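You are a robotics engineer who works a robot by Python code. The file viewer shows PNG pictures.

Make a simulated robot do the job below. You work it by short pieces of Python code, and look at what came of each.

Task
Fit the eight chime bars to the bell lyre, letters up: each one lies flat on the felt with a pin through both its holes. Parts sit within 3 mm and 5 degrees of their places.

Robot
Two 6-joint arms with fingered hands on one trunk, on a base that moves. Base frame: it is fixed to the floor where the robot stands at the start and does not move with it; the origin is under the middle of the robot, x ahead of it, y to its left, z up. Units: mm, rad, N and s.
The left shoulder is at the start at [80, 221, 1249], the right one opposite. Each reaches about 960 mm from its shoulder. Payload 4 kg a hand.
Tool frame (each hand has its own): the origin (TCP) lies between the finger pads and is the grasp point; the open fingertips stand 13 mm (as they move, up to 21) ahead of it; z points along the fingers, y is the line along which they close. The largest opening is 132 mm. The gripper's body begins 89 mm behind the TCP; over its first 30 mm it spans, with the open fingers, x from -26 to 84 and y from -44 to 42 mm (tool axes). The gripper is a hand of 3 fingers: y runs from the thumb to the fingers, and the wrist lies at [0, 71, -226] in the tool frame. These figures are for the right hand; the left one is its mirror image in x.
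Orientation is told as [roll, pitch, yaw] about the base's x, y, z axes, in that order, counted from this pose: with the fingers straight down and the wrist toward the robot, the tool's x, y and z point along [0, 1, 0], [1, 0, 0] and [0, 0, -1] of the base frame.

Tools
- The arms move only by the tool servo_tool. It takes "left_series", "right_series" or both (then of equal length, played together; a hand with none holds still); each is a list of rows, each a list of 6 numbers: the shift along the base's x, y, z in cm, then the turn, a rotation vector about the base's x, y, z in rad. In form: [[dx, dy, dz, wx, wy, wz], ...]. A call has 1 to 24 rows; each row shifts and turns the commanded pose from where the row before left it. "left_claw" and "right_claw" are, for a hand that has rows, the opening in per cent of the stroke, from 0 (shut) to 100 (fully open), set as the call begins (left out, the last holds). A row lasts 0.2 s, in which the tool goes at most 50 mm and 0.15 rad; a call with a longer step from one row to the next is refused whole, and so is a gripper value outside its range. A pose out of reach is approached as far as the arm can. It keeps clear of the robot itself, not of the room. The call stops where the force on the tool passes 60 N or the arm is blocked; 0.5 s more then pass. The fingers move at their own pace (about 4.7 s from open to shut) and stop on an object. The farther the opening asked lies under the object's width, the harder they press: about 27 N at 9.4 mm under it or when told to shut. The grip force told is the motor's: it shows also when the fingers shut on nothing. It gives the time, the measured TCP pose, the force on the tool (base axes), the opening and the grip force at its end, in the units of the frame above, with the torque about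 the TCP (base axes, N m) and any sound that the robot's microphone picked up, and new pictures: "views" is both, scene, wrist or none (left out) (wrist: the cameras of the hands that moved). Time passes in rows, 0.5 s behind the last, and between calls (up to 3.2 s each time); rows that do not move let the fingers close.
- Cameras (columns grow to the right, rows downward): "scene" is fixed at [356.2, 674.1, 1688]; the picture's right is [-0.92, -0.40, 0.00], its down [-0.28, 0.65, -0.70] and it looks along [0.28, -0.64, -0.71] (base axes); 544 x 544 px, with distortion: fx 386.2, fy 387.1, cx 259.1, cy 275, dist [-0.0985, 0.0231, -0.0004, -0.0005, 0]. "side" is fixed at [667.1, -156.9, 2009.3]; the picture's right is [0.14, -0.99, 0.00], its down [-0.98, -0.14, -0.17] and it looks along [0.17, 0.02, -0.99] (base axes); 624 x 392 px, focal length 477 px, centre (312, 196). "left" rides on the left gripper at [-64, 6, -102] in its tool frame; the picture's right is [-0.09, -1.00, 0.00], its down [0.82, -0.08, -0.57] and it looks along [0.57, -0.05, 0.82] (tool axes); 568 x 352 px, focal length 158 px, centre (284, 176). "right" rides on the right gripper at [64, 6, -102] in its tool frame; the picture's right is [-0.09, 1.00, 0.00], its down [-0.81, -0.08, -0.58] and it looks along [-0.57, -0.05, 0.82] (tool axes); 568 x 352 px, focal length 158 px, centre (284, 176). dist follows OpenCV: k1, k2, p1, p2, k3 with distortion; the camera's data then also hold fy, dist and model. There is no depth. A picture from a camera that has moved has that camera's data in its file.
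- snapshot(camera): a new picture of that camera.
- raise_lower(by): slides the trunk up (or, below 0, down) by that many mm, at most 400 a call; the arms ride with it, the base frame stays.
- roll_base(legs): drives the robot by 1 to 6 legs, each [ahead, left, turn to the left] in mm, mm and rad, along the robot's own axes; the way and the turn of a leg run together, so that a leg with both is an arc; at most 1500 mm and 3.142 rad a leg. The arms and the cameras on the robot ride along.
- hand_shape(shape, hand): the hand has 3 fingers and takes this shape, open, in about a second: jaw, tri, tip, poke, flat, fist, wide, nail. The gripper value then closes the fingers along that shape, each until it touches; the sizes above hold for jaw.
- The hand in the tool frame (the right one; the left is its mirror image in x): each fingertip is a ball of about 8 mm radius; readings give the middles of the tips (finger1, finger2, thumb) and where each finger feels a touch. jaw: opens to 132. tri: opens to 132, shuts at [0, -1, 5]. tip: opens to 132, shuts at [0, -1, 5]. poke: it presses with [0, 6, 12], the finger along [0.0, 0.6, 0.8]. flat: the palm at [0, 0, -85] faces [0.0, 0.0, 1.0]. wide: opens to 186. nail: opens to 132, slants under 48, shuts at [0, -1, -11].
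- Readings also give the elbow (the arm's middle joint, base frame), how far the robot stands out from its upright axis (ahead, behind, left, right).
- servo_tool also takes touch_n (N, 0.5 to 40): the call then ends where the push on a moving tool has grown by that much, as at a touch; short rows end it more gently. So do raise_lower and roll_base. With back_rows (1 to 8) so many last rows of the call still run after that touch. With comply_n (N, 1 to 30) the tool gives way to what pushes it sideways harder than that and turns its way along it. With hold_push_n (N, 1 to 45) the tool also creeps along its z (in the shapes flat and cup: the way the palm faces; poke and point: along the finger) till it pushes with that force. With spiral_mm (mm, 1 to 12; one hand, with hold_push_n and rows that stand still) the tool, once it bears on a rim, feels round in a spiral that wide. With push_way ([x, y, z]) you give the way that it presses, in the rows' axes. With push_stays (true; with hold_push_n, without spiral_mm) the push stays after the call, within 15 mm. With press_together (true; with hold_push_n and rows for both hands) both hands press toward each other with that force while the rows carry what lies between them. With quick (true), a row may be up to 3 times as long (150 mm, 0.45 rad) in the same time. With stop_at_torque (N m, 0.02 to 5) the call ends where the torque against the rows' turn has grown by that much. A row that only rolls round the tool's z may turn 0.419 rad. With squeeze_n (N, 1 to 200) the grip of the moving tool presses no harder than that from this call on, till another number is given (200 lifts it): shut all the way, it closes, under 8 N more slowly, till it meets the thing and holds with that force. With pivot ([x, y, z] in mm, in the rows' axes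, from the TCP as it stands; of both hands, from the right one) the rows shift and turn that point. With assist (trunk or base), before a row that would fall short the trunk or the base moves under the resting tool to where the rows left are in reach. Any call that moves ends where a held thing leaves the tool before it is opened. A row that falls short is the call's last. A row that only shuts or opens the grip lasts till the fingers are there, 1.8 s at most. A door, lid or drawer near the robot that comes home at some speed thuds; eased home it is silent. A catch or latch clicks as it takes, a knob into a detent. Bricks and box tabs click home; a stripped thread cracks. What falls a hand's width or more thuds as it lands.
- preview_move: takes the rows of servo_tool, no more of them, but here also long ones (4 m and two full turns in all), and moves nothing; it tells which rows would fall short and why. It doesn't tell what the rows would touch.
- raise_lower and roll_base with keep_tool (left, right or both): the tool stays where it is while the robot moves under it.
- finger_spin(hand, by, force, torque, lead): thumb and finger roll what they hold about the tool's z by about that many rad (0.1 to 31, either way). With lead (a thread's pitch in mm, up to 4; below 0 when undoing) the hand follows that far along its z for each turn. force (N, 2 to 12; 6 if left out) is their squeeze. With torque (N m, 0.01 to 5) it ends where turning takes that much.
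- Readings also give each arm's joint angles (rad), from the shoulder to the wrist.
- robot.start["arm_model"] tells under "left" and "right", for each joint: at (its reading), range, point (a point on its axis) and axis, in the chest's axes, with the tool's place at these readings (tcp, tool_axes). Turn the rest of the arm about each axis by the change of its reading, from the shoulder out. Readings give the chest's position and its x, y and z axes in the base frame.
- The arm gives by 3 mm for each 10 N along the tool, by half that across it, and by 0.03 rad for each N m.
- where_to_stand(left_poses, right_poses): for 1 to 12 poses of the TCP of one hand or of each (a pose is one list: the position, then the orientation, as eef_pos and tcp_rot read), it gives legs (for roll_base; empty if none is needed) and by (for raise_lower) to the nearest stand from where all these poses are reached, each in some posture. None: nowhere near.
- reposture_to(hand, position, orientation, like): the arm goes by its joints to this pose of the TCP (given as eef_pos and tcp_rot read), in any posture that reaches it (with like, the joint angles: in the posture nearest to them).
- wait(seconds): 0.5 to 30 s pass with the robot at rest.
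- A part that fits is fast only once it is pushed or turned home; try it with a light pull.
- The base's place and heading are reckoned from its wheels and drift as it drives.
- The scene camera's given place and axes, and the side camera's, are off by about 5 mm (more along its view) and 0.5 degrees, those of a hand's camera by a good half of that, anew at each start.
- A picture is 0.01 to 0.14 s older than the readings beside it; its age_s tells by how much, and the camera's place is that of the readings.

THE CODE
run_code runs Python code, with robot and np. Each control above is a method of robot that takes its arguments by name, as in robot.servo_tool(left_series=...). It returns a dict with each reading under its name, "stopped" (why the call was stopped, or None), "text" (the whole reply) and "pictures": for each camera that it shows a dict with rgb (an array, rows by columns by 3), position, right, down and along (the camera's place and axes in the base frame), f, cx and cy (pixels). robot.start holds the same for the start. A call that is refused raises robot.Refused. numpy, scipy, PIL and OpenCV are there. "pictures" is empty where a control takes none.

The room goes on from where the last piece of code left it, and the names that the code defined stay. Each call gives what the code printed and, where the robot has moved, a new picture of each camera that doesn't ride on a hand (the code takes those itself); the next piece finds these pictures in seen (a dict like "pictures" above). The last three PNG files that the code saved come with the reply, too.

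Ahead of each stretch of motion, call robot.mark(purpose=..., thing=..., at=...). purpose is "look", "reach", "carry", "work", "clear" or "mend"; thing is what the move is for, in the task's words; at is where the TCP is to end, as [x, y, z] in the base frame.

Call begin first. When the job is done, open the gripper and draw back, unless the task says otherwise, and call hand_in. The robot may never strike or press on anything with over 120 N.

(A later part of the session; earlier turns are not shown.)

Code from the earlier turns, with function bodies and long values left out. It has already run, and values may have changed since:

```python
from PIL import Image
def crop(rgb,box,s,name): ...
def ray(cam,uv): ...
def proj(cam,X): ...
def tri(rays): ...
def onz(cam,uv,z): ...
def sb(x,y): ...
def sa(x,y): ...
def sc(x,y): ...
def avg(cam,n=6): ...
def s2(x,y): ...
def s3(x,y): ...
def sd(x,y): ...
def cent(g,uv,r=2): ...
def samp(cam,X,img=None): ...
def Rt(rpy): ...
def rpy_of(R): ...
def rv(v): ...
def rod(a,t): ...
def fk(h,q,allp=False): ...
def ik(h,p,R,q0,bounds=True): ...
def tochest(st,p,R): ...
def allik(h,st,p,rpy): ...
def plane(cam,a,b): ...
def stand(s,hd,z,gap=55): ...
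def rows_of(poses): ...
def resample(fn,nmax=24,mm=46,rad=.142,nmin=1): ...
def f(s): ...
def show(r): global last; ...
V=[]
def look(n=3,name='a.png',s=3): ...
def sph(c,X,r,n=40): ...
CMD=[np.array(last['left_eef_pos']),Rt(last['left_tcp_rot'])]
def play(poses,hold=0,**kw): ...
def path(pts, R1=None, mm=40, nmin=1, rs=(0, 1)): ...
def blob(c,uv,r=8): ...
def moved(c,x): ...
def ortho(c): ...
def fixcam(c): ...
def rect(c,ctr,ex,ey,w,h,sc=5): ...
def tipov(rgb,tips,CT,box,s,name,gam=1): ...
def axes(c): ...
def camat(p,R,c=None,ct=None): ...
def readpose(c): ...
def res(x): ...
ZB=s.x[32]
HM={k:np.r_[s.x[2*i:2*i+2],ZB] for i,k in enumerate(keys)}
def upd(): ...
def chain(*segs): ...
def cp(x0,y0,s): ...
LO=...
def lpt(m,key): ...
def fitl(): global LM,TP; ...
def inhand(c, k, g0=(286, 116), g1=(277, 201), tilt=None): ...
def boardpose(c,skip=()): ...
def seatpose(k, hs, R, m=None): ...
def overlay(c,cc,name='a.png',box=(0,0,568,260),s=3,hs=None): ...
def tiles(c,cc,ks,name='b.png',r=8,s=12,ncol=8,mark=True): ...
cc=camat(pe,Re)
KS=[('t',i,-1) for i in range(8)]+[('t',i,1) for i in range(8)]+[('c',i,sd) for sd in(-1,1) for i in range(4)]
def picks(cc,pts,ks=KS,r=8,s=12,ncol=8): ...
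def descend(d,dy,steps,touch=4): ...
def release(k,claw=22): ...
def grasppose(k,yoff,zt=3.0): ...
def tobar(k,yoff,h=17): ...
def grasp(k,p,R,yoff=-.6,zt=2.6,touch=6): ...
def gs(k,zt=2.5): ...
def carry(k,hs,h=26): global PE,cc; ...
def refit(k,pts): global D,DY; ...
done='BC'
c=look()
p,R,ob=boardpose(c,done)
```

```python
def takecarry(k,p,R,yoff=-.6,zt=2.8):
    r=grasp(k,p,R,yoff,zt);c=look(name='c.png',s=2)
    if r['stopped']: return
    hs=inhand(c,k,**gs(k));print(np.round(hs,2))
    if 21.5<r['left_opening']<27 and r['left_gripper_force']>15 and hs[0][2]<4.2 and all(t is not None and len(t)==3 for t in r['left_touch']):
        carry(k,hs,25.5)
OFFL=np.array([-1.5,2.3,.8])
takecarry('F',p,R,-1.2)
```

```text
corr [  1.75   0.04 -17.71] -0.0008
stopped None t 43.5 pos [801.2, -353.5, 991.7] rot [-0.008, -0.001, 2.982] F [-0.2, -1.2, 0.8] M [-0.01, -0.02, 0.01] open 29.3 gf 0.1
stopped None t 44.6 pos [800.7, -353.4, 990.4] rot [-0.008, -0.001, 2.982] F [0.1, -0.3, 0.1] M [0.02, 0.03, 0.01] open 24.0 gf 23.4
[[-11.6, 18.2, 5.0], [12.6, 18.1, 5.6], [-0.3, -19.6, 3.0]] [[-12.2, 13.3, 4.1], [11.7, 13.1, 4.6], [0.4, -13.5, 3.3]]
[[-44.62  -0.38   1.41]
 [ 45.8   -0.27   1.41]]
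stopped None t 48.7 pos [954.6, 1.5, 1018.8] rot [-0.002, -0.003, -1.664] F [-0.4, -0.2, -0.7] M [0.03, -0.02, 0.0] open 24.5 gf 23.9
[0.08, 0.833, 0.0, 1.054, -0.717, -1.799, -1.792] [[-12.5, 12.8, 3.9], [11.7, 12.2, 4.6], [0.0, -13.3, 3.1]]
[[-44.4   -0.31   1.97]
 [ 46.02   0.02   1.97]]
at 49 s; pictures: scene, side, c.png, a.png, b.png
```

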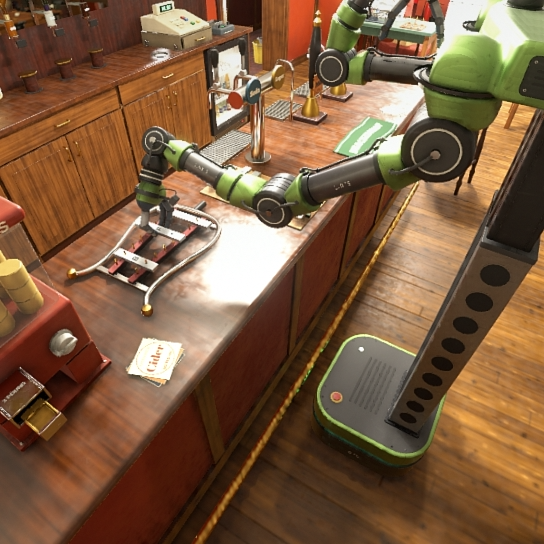

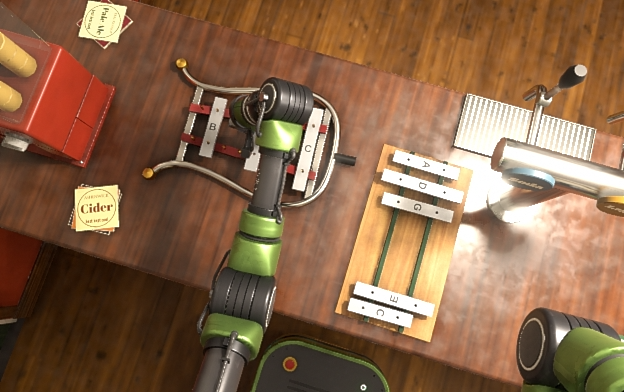

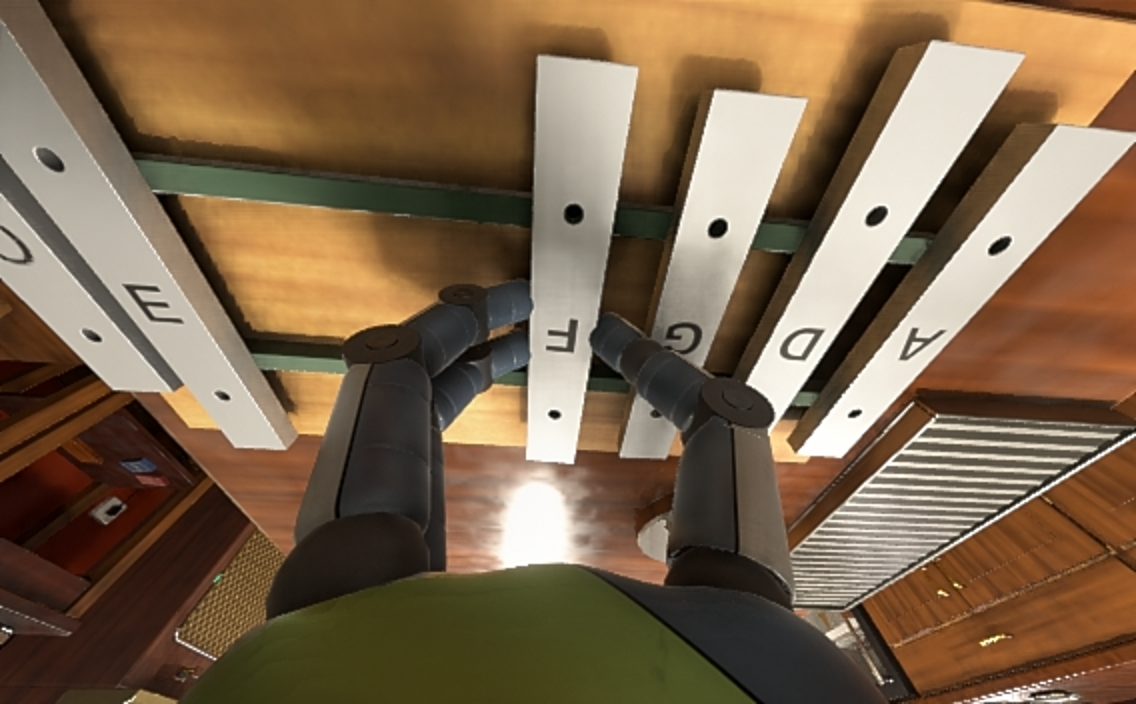

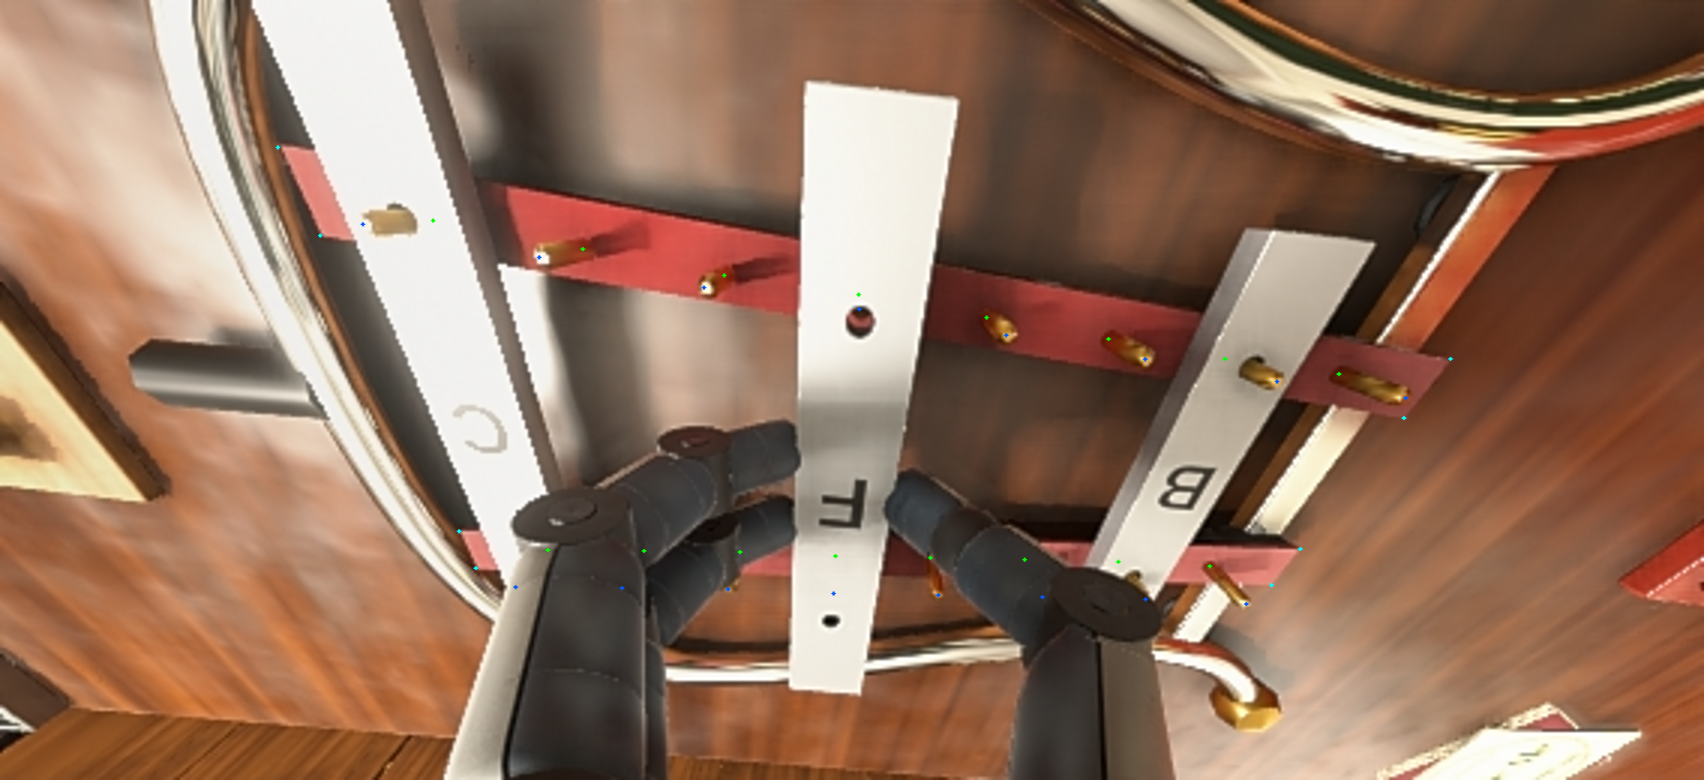

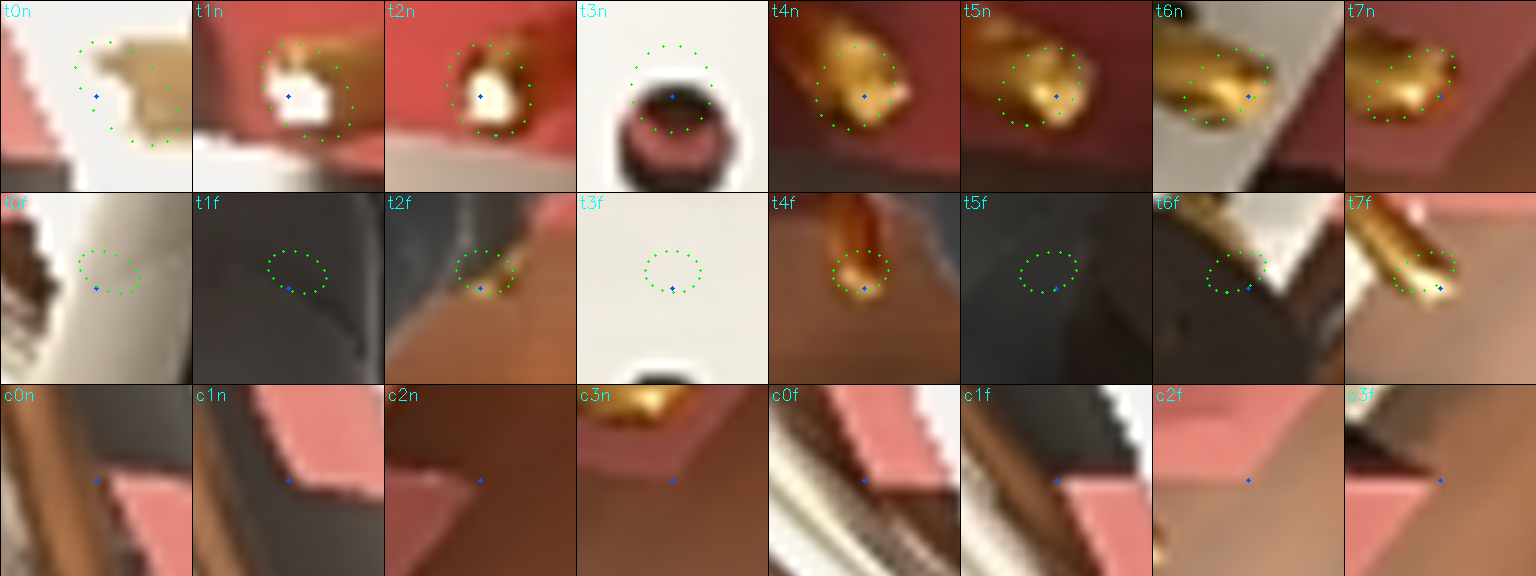

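```python
refit('F',[(298,98),(490,98),(872,98),(1061,98),(1249,96),(1437,94),(486,289),(865,287),(1440,287),(102,473),(298,485),(483,481),(675,481),(871,486),(1057,478),(1249,481),(1440,479)])
if np.abs(D[:2]).max()<2 and abs(DY)<.015:
    r=descend(D+[0,0,-.6],DY,[1.5,1.5,2,2,2,3]);c=look()
```

```text
4 [ 0.311   0.0006 -0.1723  0.0028 -0.0012  0.0007]
5 [ 0.0358 -0.2532 -0.3402  0.0036 -0.0011  0.0006]
10 [-0.2723  0.7301  0.2522  0.0028 -0.0078  0.0005]
14 [-0.0701 -0.3673  0.2553  0.0034 -0.0006  0.0004]
cost 17.559502654594418 156 [ 956.4     20.447  982.284   -0.092   35.986   20.729 -156.045   64.043 -155.914   46.132  155.521   44.073  155.561   25.918]
{('t', 1, -1): (-0.0, -0.1), ('t', 2, -1): (-0.1, -0.1), ('t', 4, -1): (-0.1, -0.1), ('t', 5, -1): (-0.0, -0.1), ('t', 6, -1): (0.1, 0.1), ('t', 7, -1): (0.2, 0.2), ('t', 2, 1): (-0.0, -0.1), ('t', 4, 1): (0.3, 0.1), ('t', 7, 1): (0.1, -0.0), ('c', 0, -1): (0.1, 0.3), ('c', 1, -1): (-0.2, -0.1), ('c', 2, -1): (-0.1, -0.0), ('c', 3, -1): (-0.2, -0.0), ('c', 0, 1): (-0.1, -0.3), ('c', 1, 1): (0.2, 0.1), ('c', 2, 1): (-0.0, -0.1), ('c', 3, 1): (0.1, 0.1)}
[ 954.03090514    1.80941896 1018.00266043] [-0.00299671  0.00090097 -1.66305032] off [-1.4  2.6  1. ] corr [ -0.09   0.64 -24.74] 0.004106881806534901 -0.2712508458819483
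stopped None t 51.0 pos [954.2, 3.6, 994.8] rot [-0.002, -0.003, -1.664] F [2.7, -0.8, 1.1] M [-0.04, -0.03, -0.01] open 24.4 gf 24.0
at 51 s; pictures: scene, side, b.png, a.png
```

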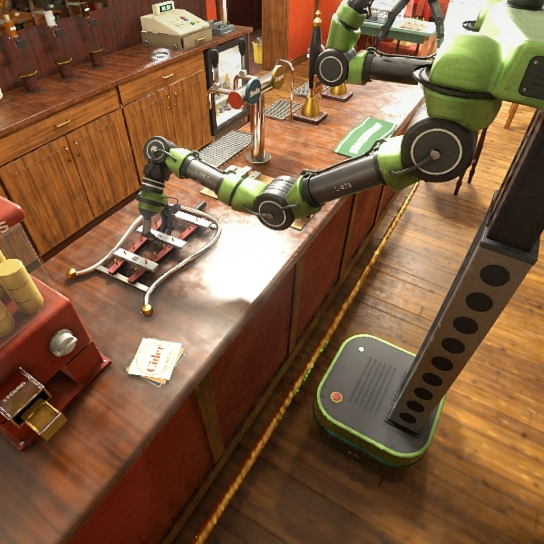

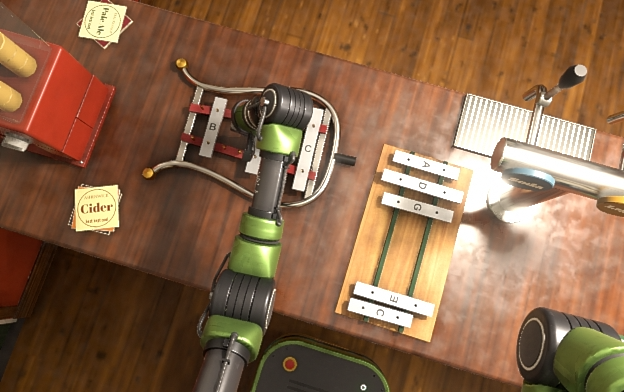

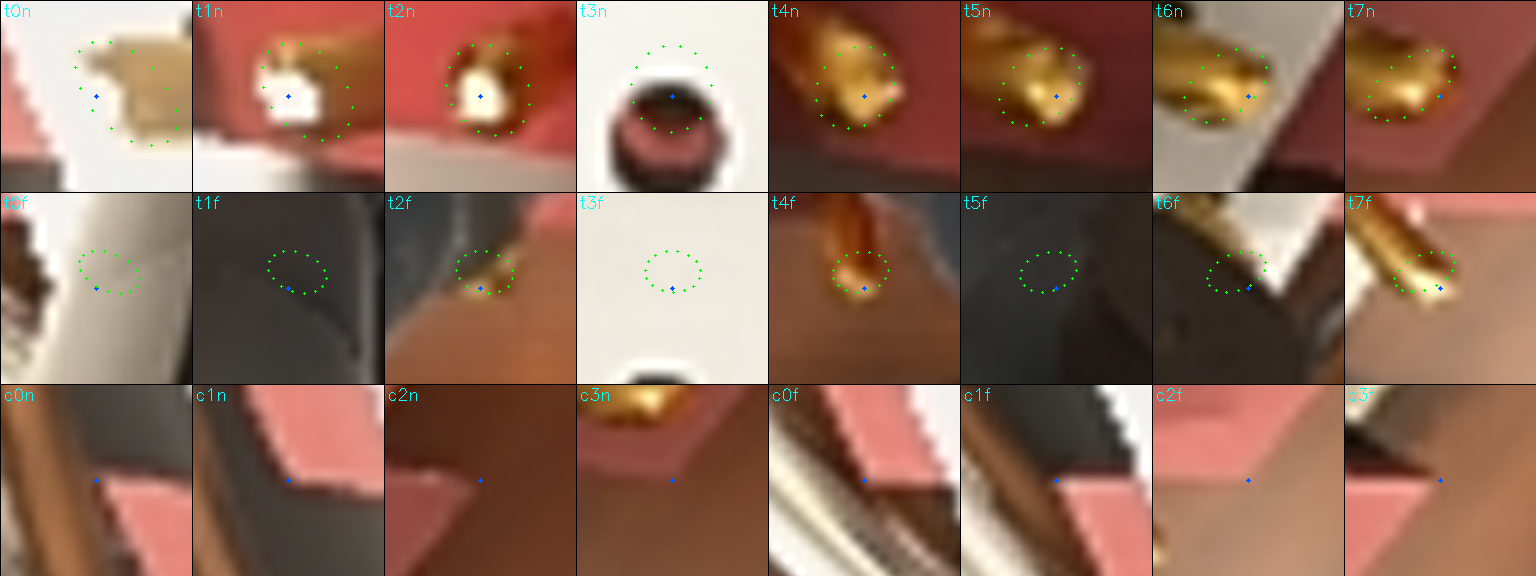

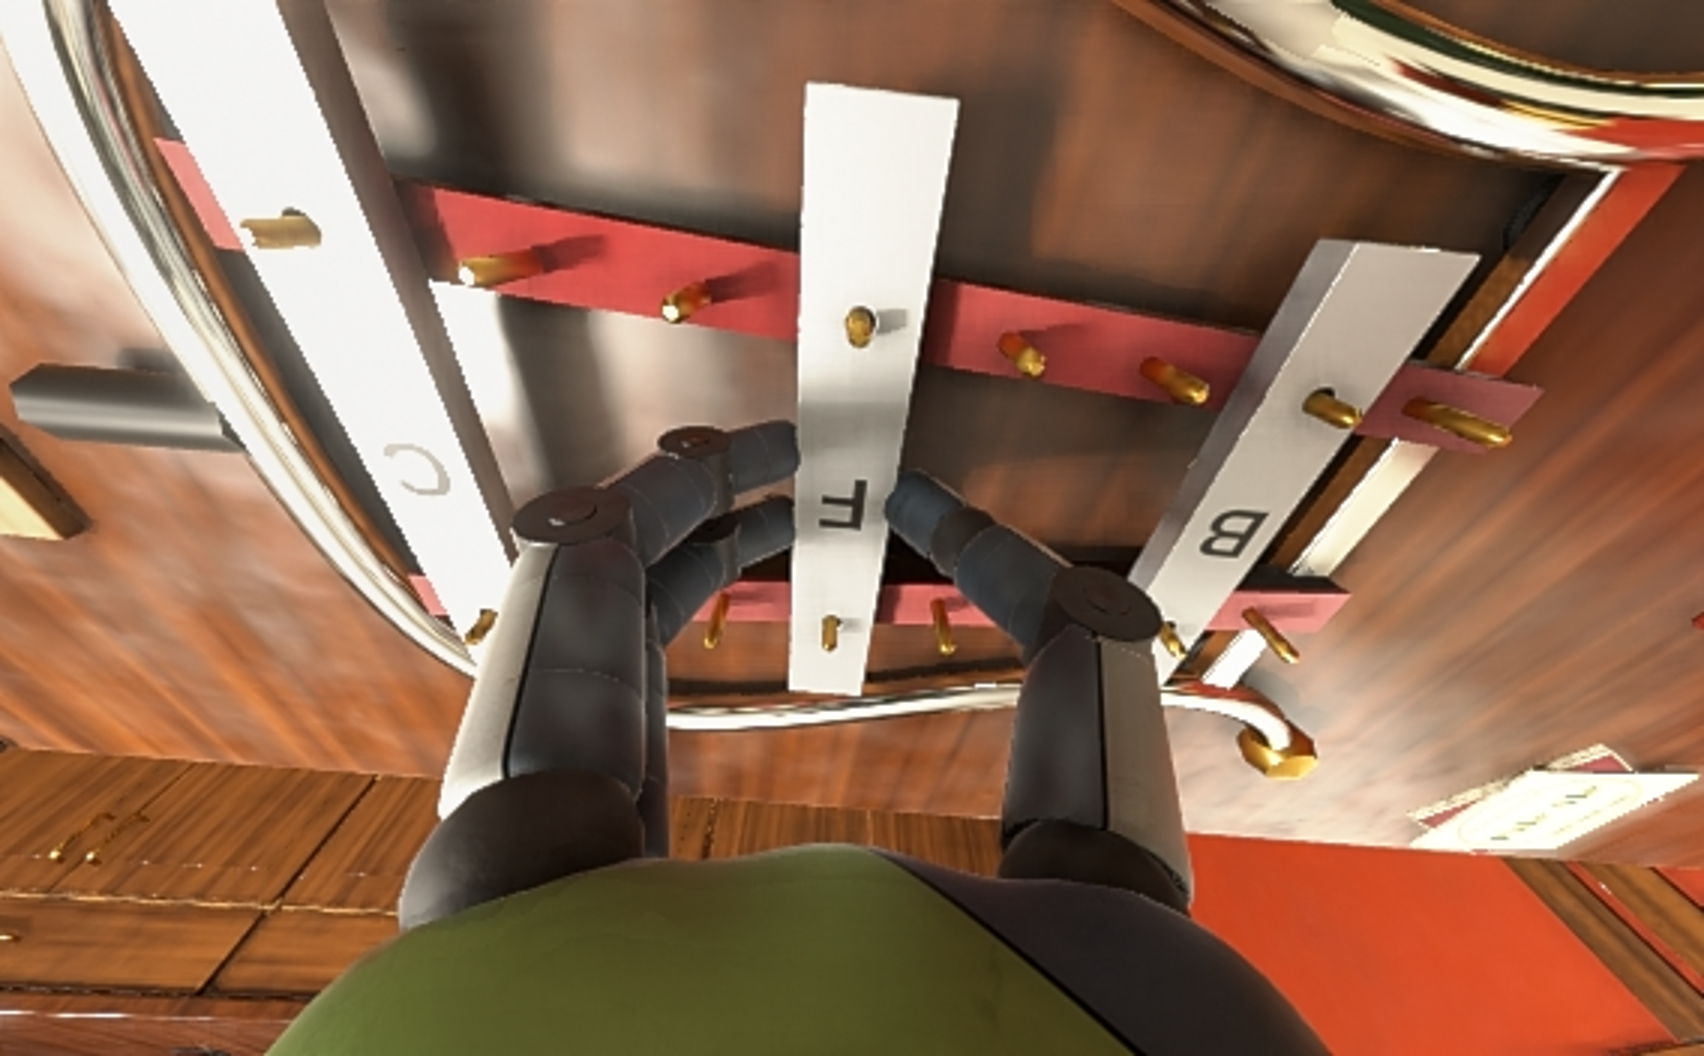

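```python
OFFB=np.array([-2.0,2.4,1.3]);done='BCF'
r=release('F');r=tobar('G',-.6);c=look(name=None)
p,R,ob=boardpose(c,done);print(p,rpy_of(R),CMD[0]-p)
e=[np.linalg.norm(onz(camat(p,R),ob['G',i],ZB)-HM['G',i]) for i in (0,1)];print(e)
if max(e)<.6 and len(ob)>=5: takecarry('G',p,R,-.6,3.2)
```

```text
stopped None t 51.9 pos [953.6, 2.9, 991.9] rot [-0.004, -0.003, -1.664] F [-0.1, -1.8, 0.0] M [-0.03, 0.0, -0.03] open 28.7 gf 0.0
stopped None t 55.9 pos [846.0, -360.1, 1009.1] rot [-0.002, 0.003, 3.001] F [0.3, -0.2, 0.2] M [0.0, -0.02, 0.01] open 28.8 gf 0.1
boardpose [-0.078   0.624  -0.4721 -0.0007 -0.0002 -0.001 ] {'A0': (-0.0, -0.2), 'D0': (0.0, 0.1), 'G0': (0.0, 0.0), 'G1': (-0.0, 0.0), 'E1': (-0.1, -0.1), 'c1': (0.1, 0.0)}
[ 845.92368292 -359.22304371 1008.38394562] [0.00228623 0.00703697 2.99927471] [-0.01335107  2.39908619  0.282477  ]
[np.float64(0.03076477534242422), np.float64(0.03313257074313986)]
corr [  1.99  -0.   -17.82] 0.0024
stopped None t 57.3 pos [849.6, -357.9, 991.3] rot [-0.002, 0.001, 3.001] F [-0.3, -0.5, 0.2] M [-0.02, 0.0, -0.02] open 28.8 gf 0.1
stopped None t 58.5 pos [849.5, -358.0, 990.9] rot [-0.002, 0.001, 3.001] F [0.9, -0.6, -0.3] M [0.01, 0.01, -0.01] open 22.0 gf 18.5
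[[-11.3, 19.0, 4.9], [12.1, 18.5, 4.7], [0.3, -19.9, 3.1]] [[-11.3, 12.7, 5.4], [12.4, 12.8, 5.2], [-0.2, -13.1, 2.7]]
[[-42.48  -0.21   2.13]
 [ 42.87  -0.     2.13]]
stopped None t 63.0 pos [957.8, 38.5, 1017.1] rot [0.0, -0.003, -1.66] F [0.1, -0.4, -0.4] M [0.03, -0.01, 0.02] open 22.0 gf 18.4
[0.136, 0.834, 0.0, 1.051, -0.71, -1.761, -1.827] [[-12.4, 12.9, 5.1], [11.5, 13.3, 5.5], [0.5, -12.0, 4.0]]
[[-42.43  -0.     2.25]
 [ 42.92   0.27   2.25]]
at 63 s; pictures: scene, side, c.png, a.png, b.png
```

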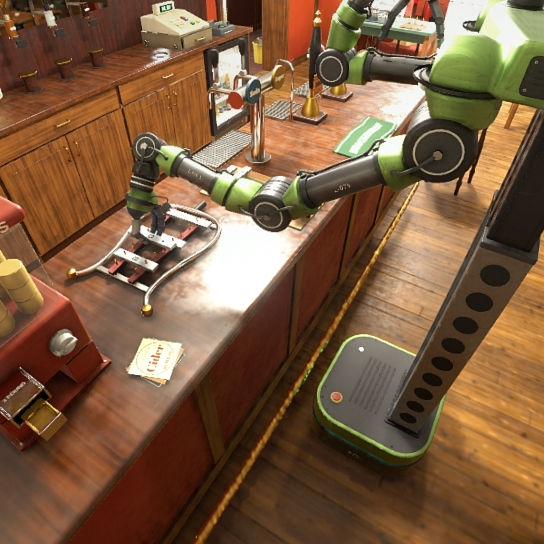

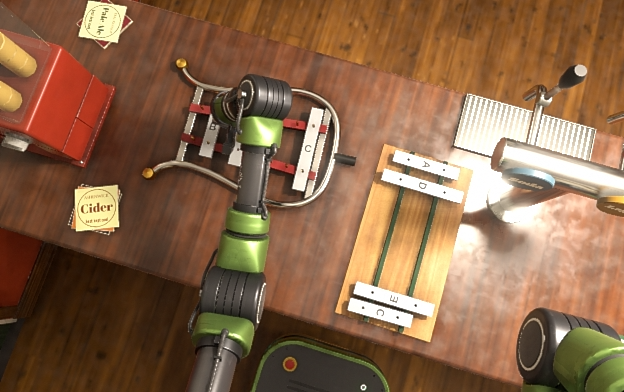

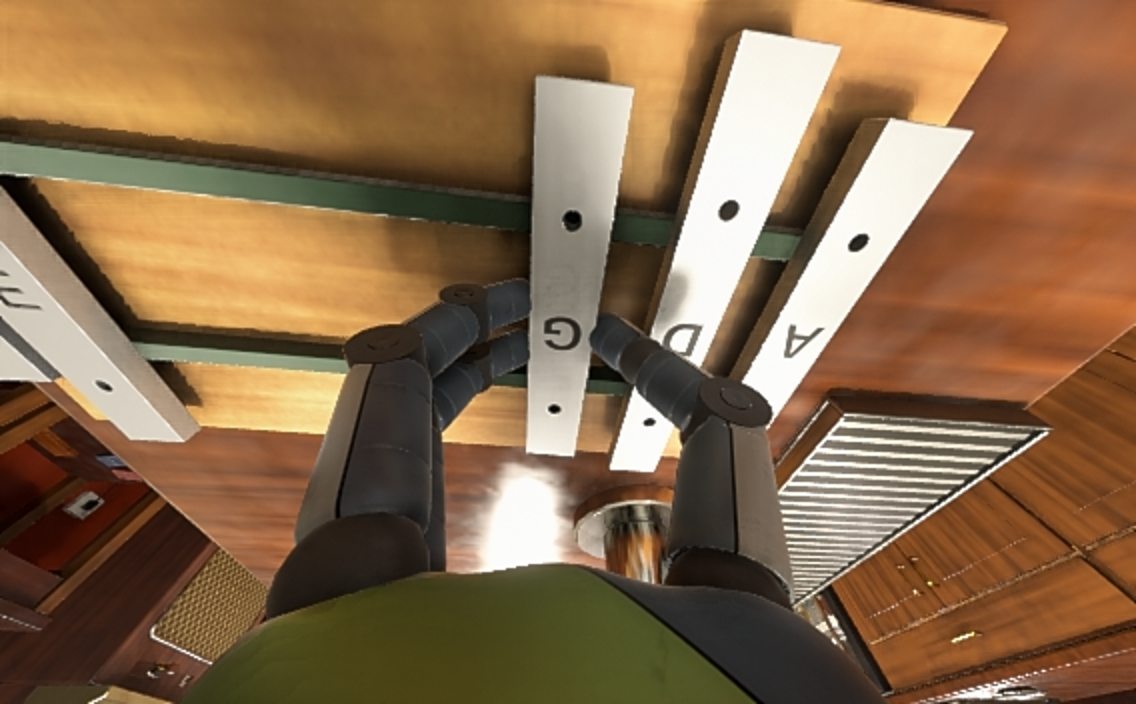

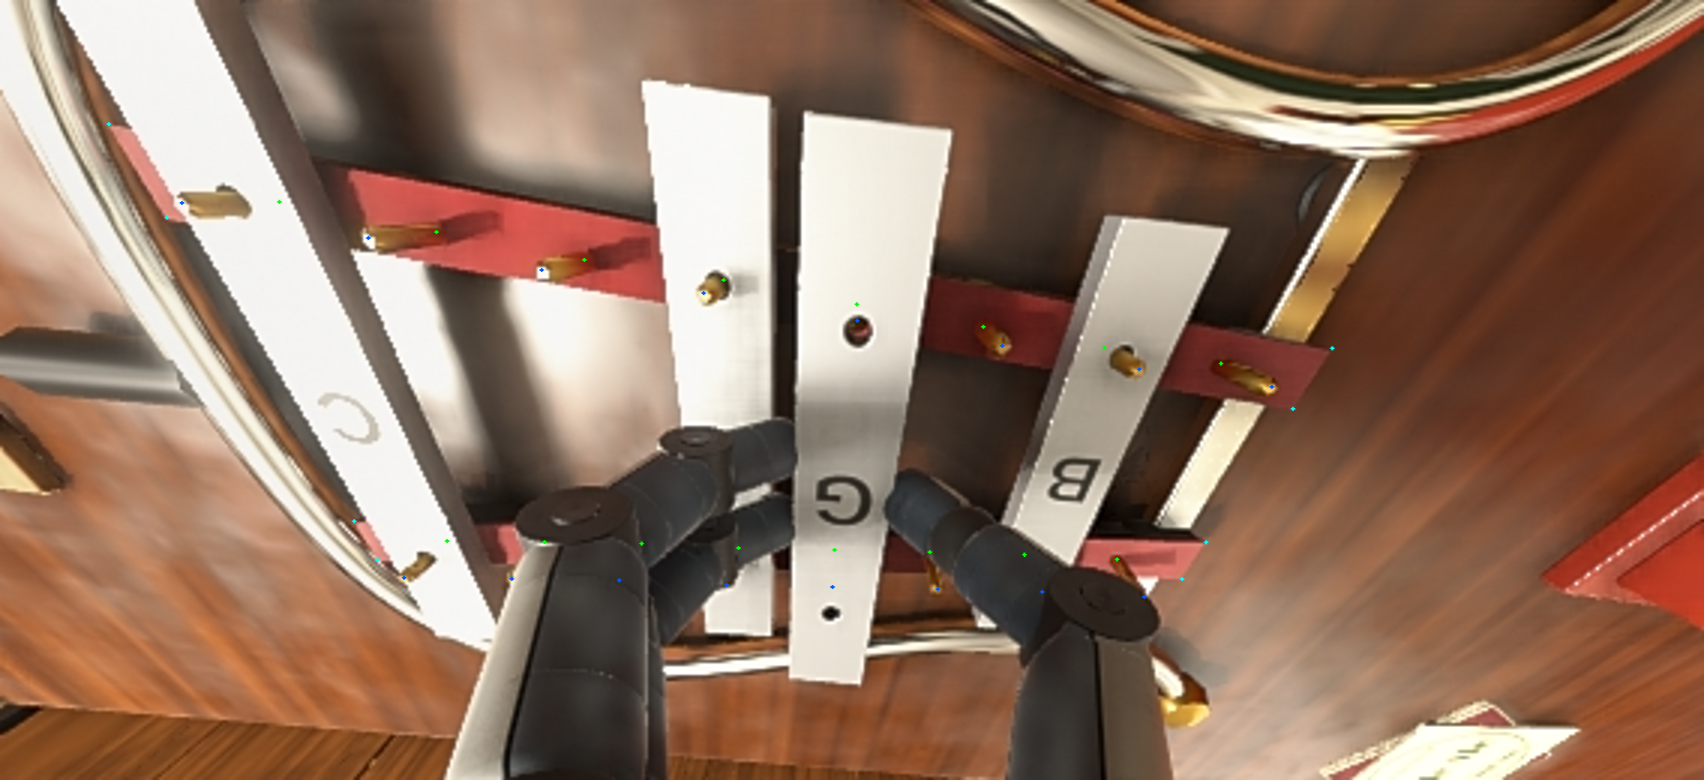

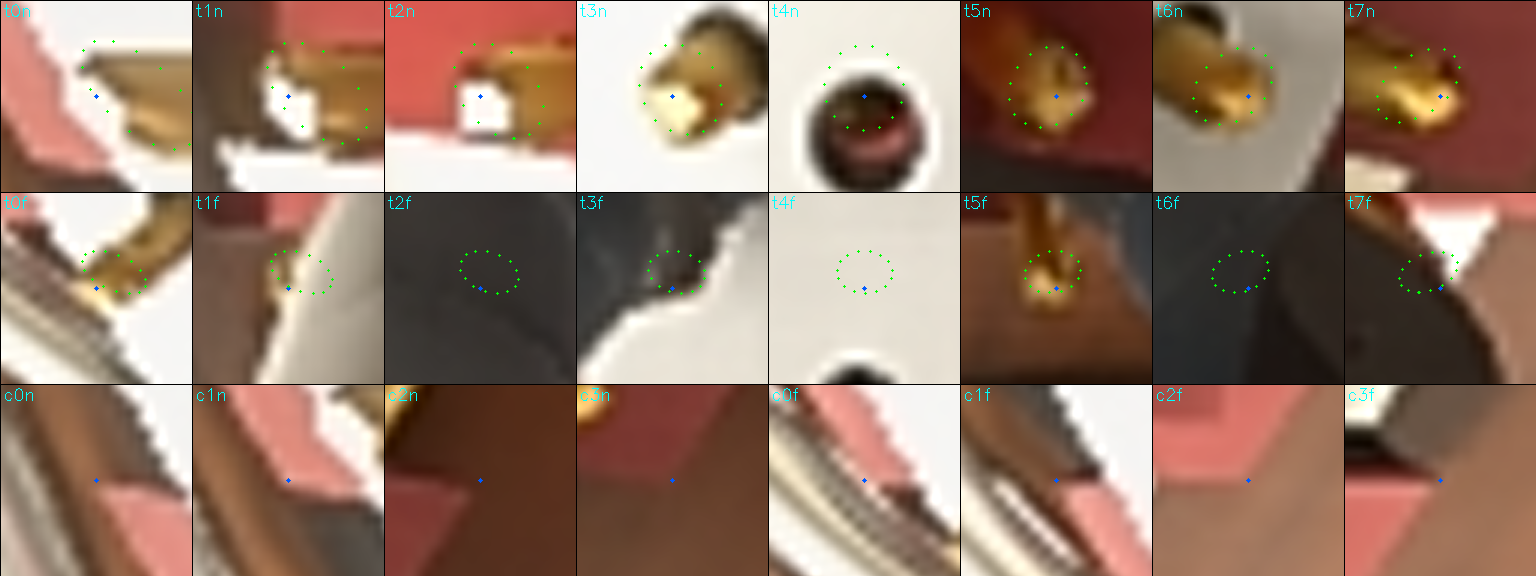

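```python
refit('G',[(292,107),(483,107),(675,107),(1056,103),(1245,103),(1438,103),(93,295),(1051,291),(94,484),(286,490),(473,483),(669,484),(1055,482),(1246,480),(1436,480)])
if np.abs(D[:2]).max()<2 and abs(DY)<.015:
    r=descend(D+[.4,0,11.],DY,[1,1.5,2,2,2,2,2,2],3.5);c=look();print(r['left_touch'])
```

```text
4 [ 0.3216  0.0894 -0.3267  0.0029 -0.0009  0.0006]
5 [ 0.0361 -0.1453 -0.4622  0.0037 -0.0011  0.0006]
10 [-0.2727  0.7432  0.1532  0.0027 -0.0074  0.0005]
14 [-0.0718 -0.2927  0.1006  0.0034 -0.0003  0.0003]
18 [-0.0076 -0.2703  0.545   0.004  -0.0014  0.0001]
cost 20.666565365811707 192 [ 956.416   20.523  982.007   -0.092   35.998   20.824 -156.142   64.145 -156.065   46.106  155.618   44.097  155.691   25.928]
{('t', 1, -1): (-0.2, -0.1), ('t', 2, -1): (-0.0, -0.1), ('t', 3, -1): (-0.1, -0.2), ('t', 5, -1): (-0.0, 0.1), ('t', 6, -1): (0.1, -0.0), ('t', 7, -1): (-0.2, -0.1), ('t', 0, 1): (0.3, -0.1), ('t', 5, 1): (0.4, 0.0), ('c', 0, -1): (-0.0, 0.2), ('c', 1, -1): (0.1, -0.1), ('c', 2, -1): (0.1, 0.2), ('c', 3, -1): (-0.1, -0.0), ('c', 1, 1): (0.0, 0.2), ('c', 2, 1): (-0.1, 0.1), ('c', 3, 1): (0.1, 0.1)}
[ 956.93634072   38.49192619 1018.02522878] [ 0.00155642  0.00175425 -1.65998258] off [-0.6  2.1  1.7] corr [  0.89   0.1  -24.77] 0.0005584303805225843 0.132353462215517
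stopped None t 65.0 pos [959.2, 37.4, 1006.4] rot [0.001, -0.001, -1.66] F [-0.3, -1.6, -0.4] M [-0.03, 0.0, -0.04] open 21.8 gf 18.0
[[-12.2, 12.9, 4.9], [11.7, 12.7, 5.1], [-0.4, -13.0, 4.5]]
at 65 s; pictures: scene, side, b.png, a.png
```

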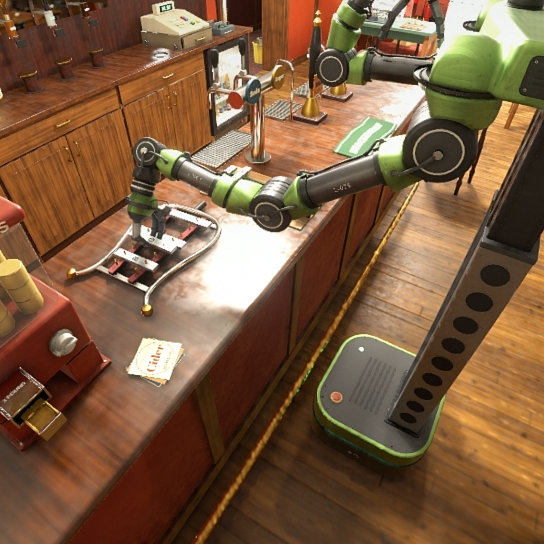

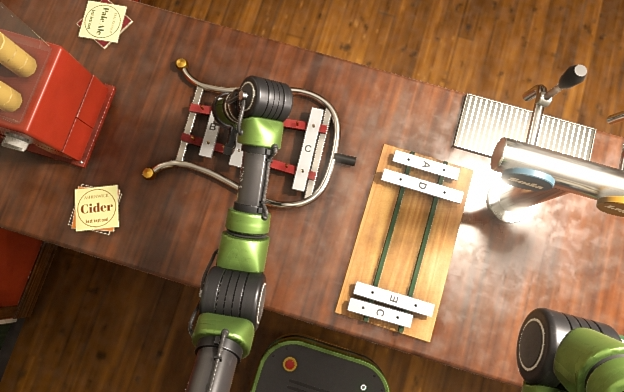

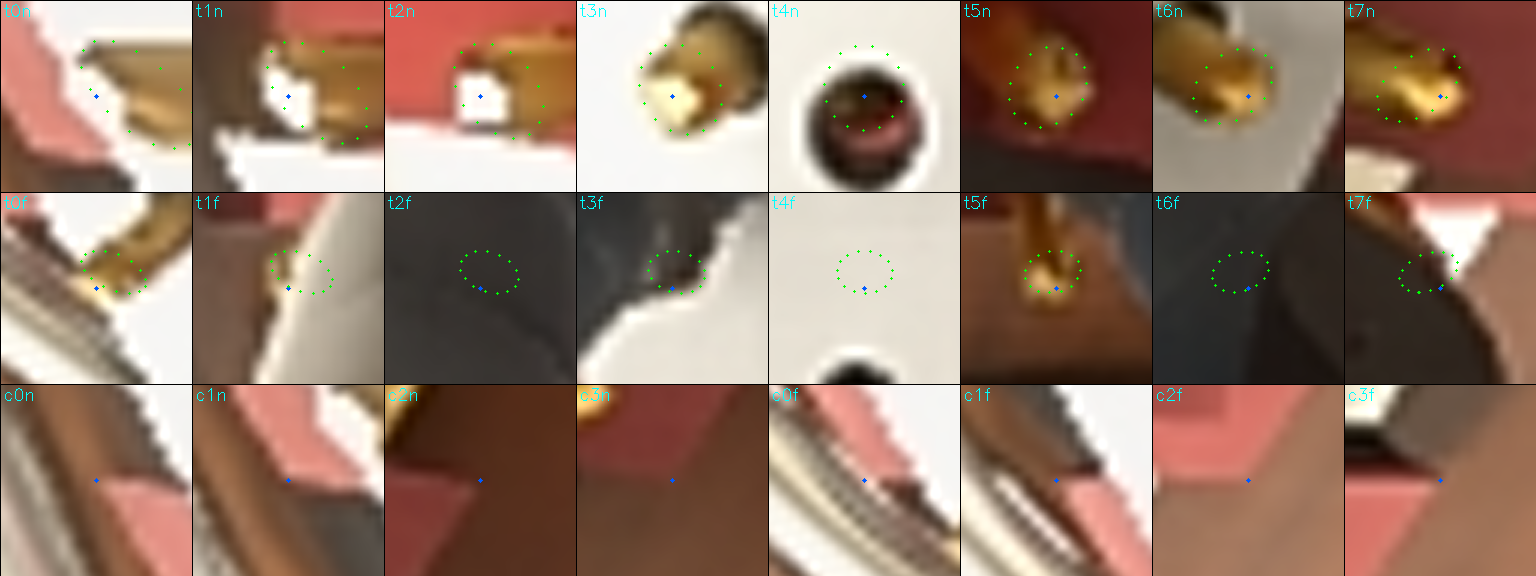

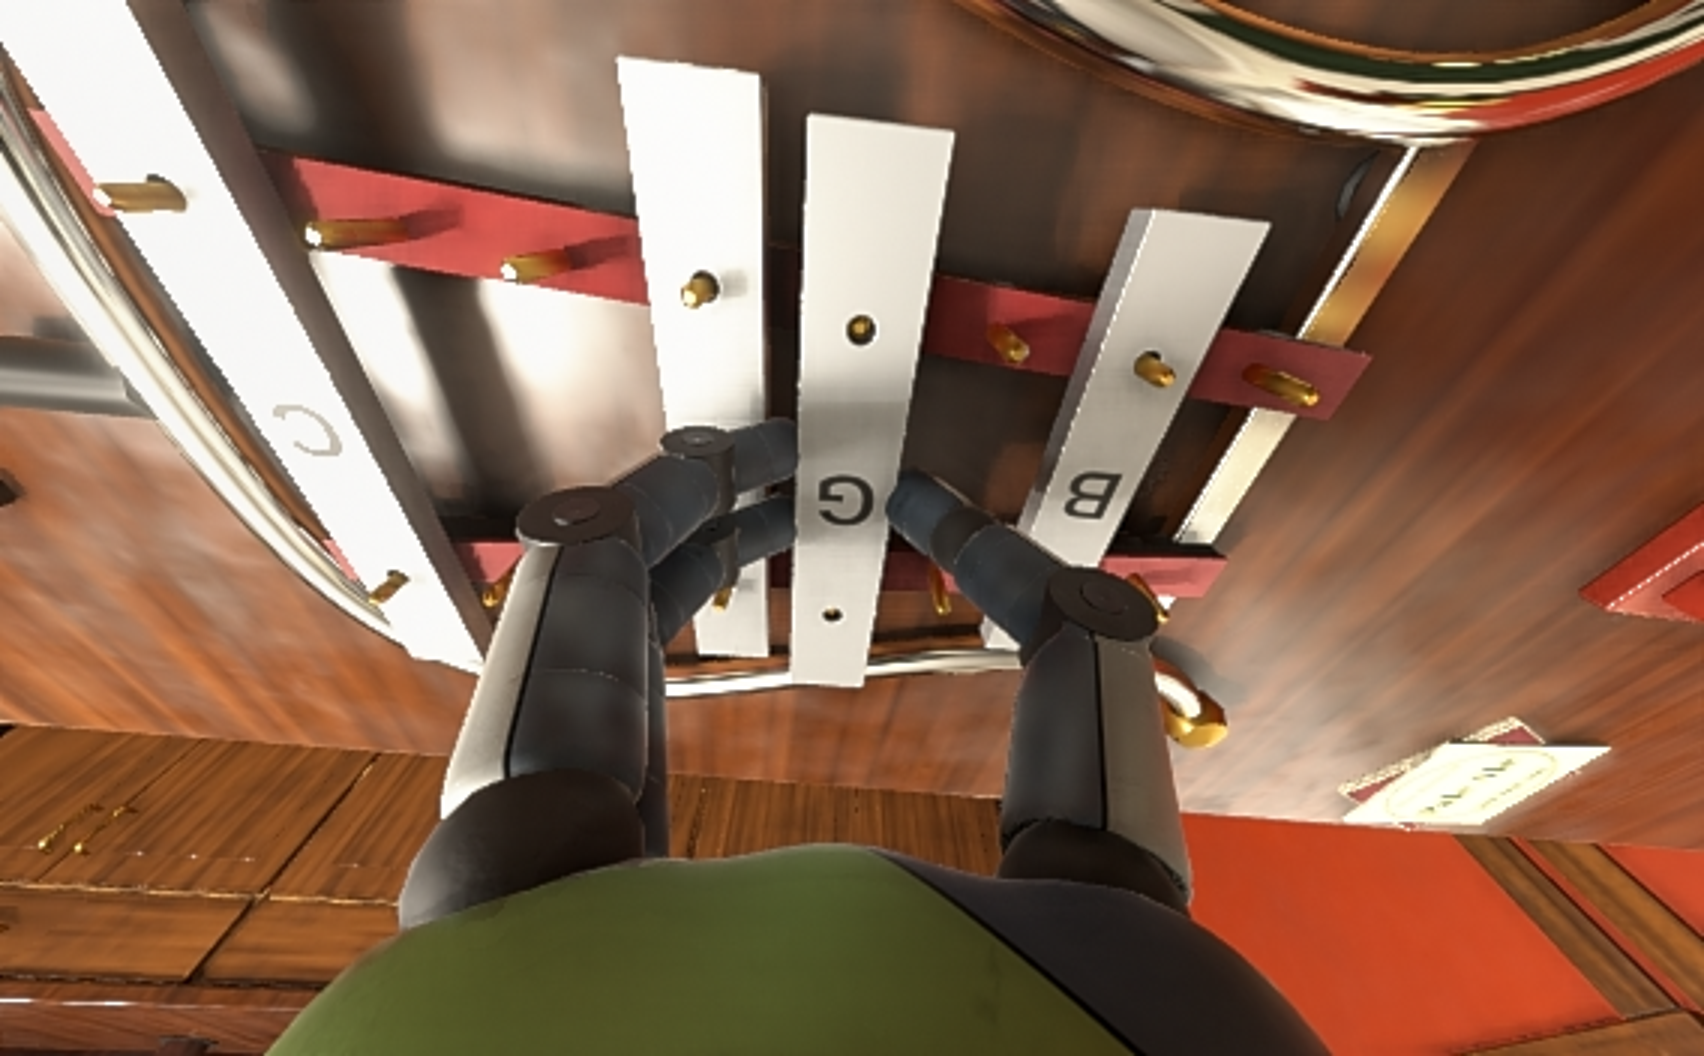

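```python
r=release('G');c=look();print([ (k,v) for k,v in r.items() if 'sound' in k or 'touch' in k])
```

```text
stopped None t 65.8 pos [958.4, 39.1, 1006.4] rot [-0.001, -0.002, -1.66] F [-0.6, -1.2, 0.1] M [-0.01, 0.02, 0.0] open 27.0 gf 0.0
[('left_touch', [[-12.6, 19.8, 9.2], [12.4, 19.7, 8.8], None])]
at 66 s; pictures: scene, side, a.png
```

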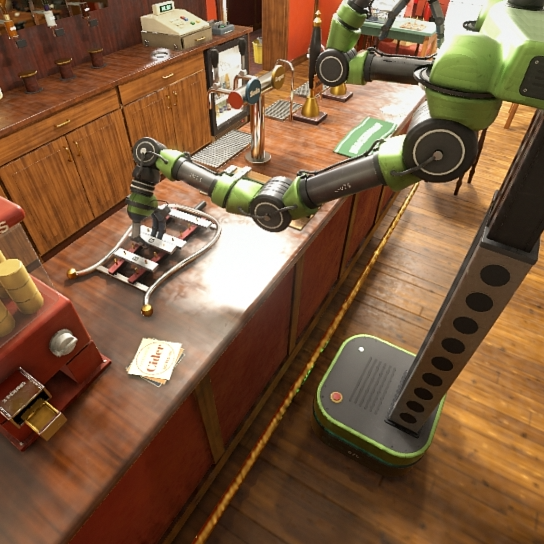

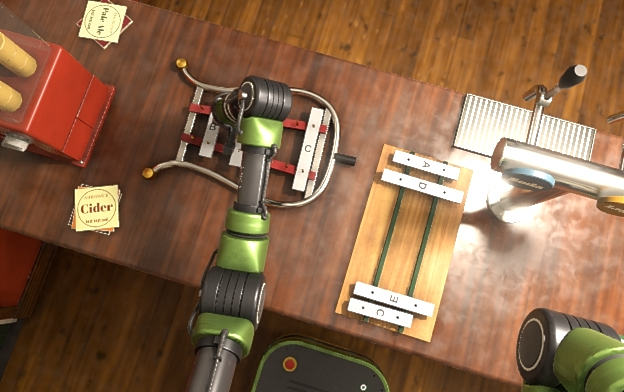

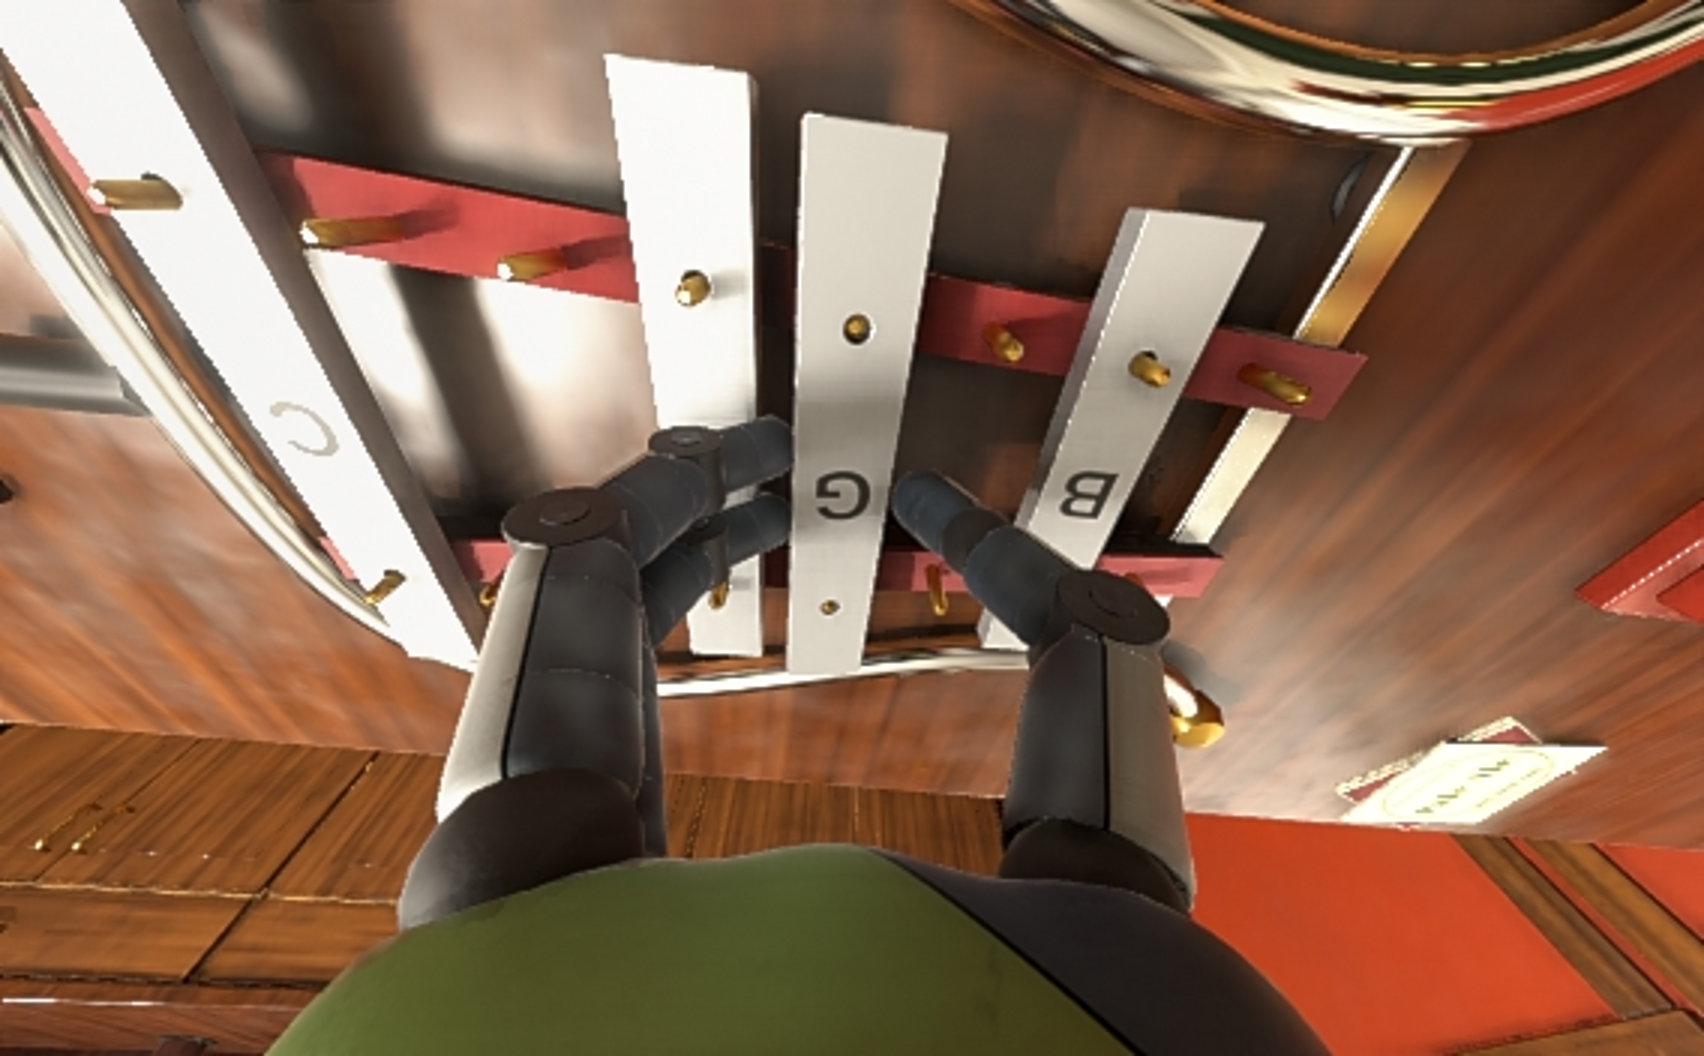

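```python
c=look(name=None)
im=Image.new('RGB',(1680,1200))
for i,j in enumerate((-3,-2,-1)):
    im.paste(Image.fromarray(V[j]['rgb']).crop((230,30,323,230)).resize((558,1200),Image.BICUBIC),(560*i,0))
im.save('a.png');print(last['text'])
```

```text
t: 65.8
left_eef_pos: [958.4, 39.1, 1006.4]
left_tcp_rot: [-0.001, -0.002, -1.66]
left_force: [-0.6, -1.2, 0.1]
left_mean force: [0.25, -1.18, 0.52]
left_moment: [-0.01, 0.02, 0.0]
left_opening: 27.0
left_gripper_force: 0.0
left_shape: jaw
left_fingertips: [[-12.3, 21.3, 4.7], [11.9, 20.8, 4.9], [-0.3, -22.2, 3.8]]
left_touch: [[-12.6, 19.8, 9.2], [12.4, 19.7, 8.8], -]
left_joint angles: [0.138, 0.833, 0.0, 1.018, -0.705, -1.735, -1.806]
left_elbow: [607.2, -25.2, 1175.8]
right_eef_pos: [426.6, -475.4, 1452.6]
right_tcp_rot: [-0.002, 0.002, -0.152]
right_force: [-0.3, 0.3, 0.6]
right_mean force: [-0.05, -0.07, 0.39]
right_moment: [0.01, 0.0, 0.0]
right_opening: 131.7
right_gripper_force: 0.0
right_shape: jaw
right_fingertips: [[11.8, 74.0, 5.6], [-11.6, 74.4, 4.4], [-0.1, -75.2, 4.1]]
right_joint angles: [-0.042, 1.354, 0.0, 2.258, -0.028, 1.974, 0.021]
right_elbow: [611.9, -499.0, 1356.9]
left joints allow a turn about the tool's z of: [1.222, -0.873]
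trunk travel left (down, up): [-653.0, 187.0]
robot x, y, heading: [194.6, -228.3, -0.155]
stands out: [770.0, 290.0, 445.0, 295.0]
chest position: [199.1, -227.7, 1400.3]
chest axes: [[0.9885, -0.1514, -0.0034], [0.1514, 0.9885, -0.0003], [0.0034, -0.0002, 1.0]]
at 66 s; pictures: a.png
```

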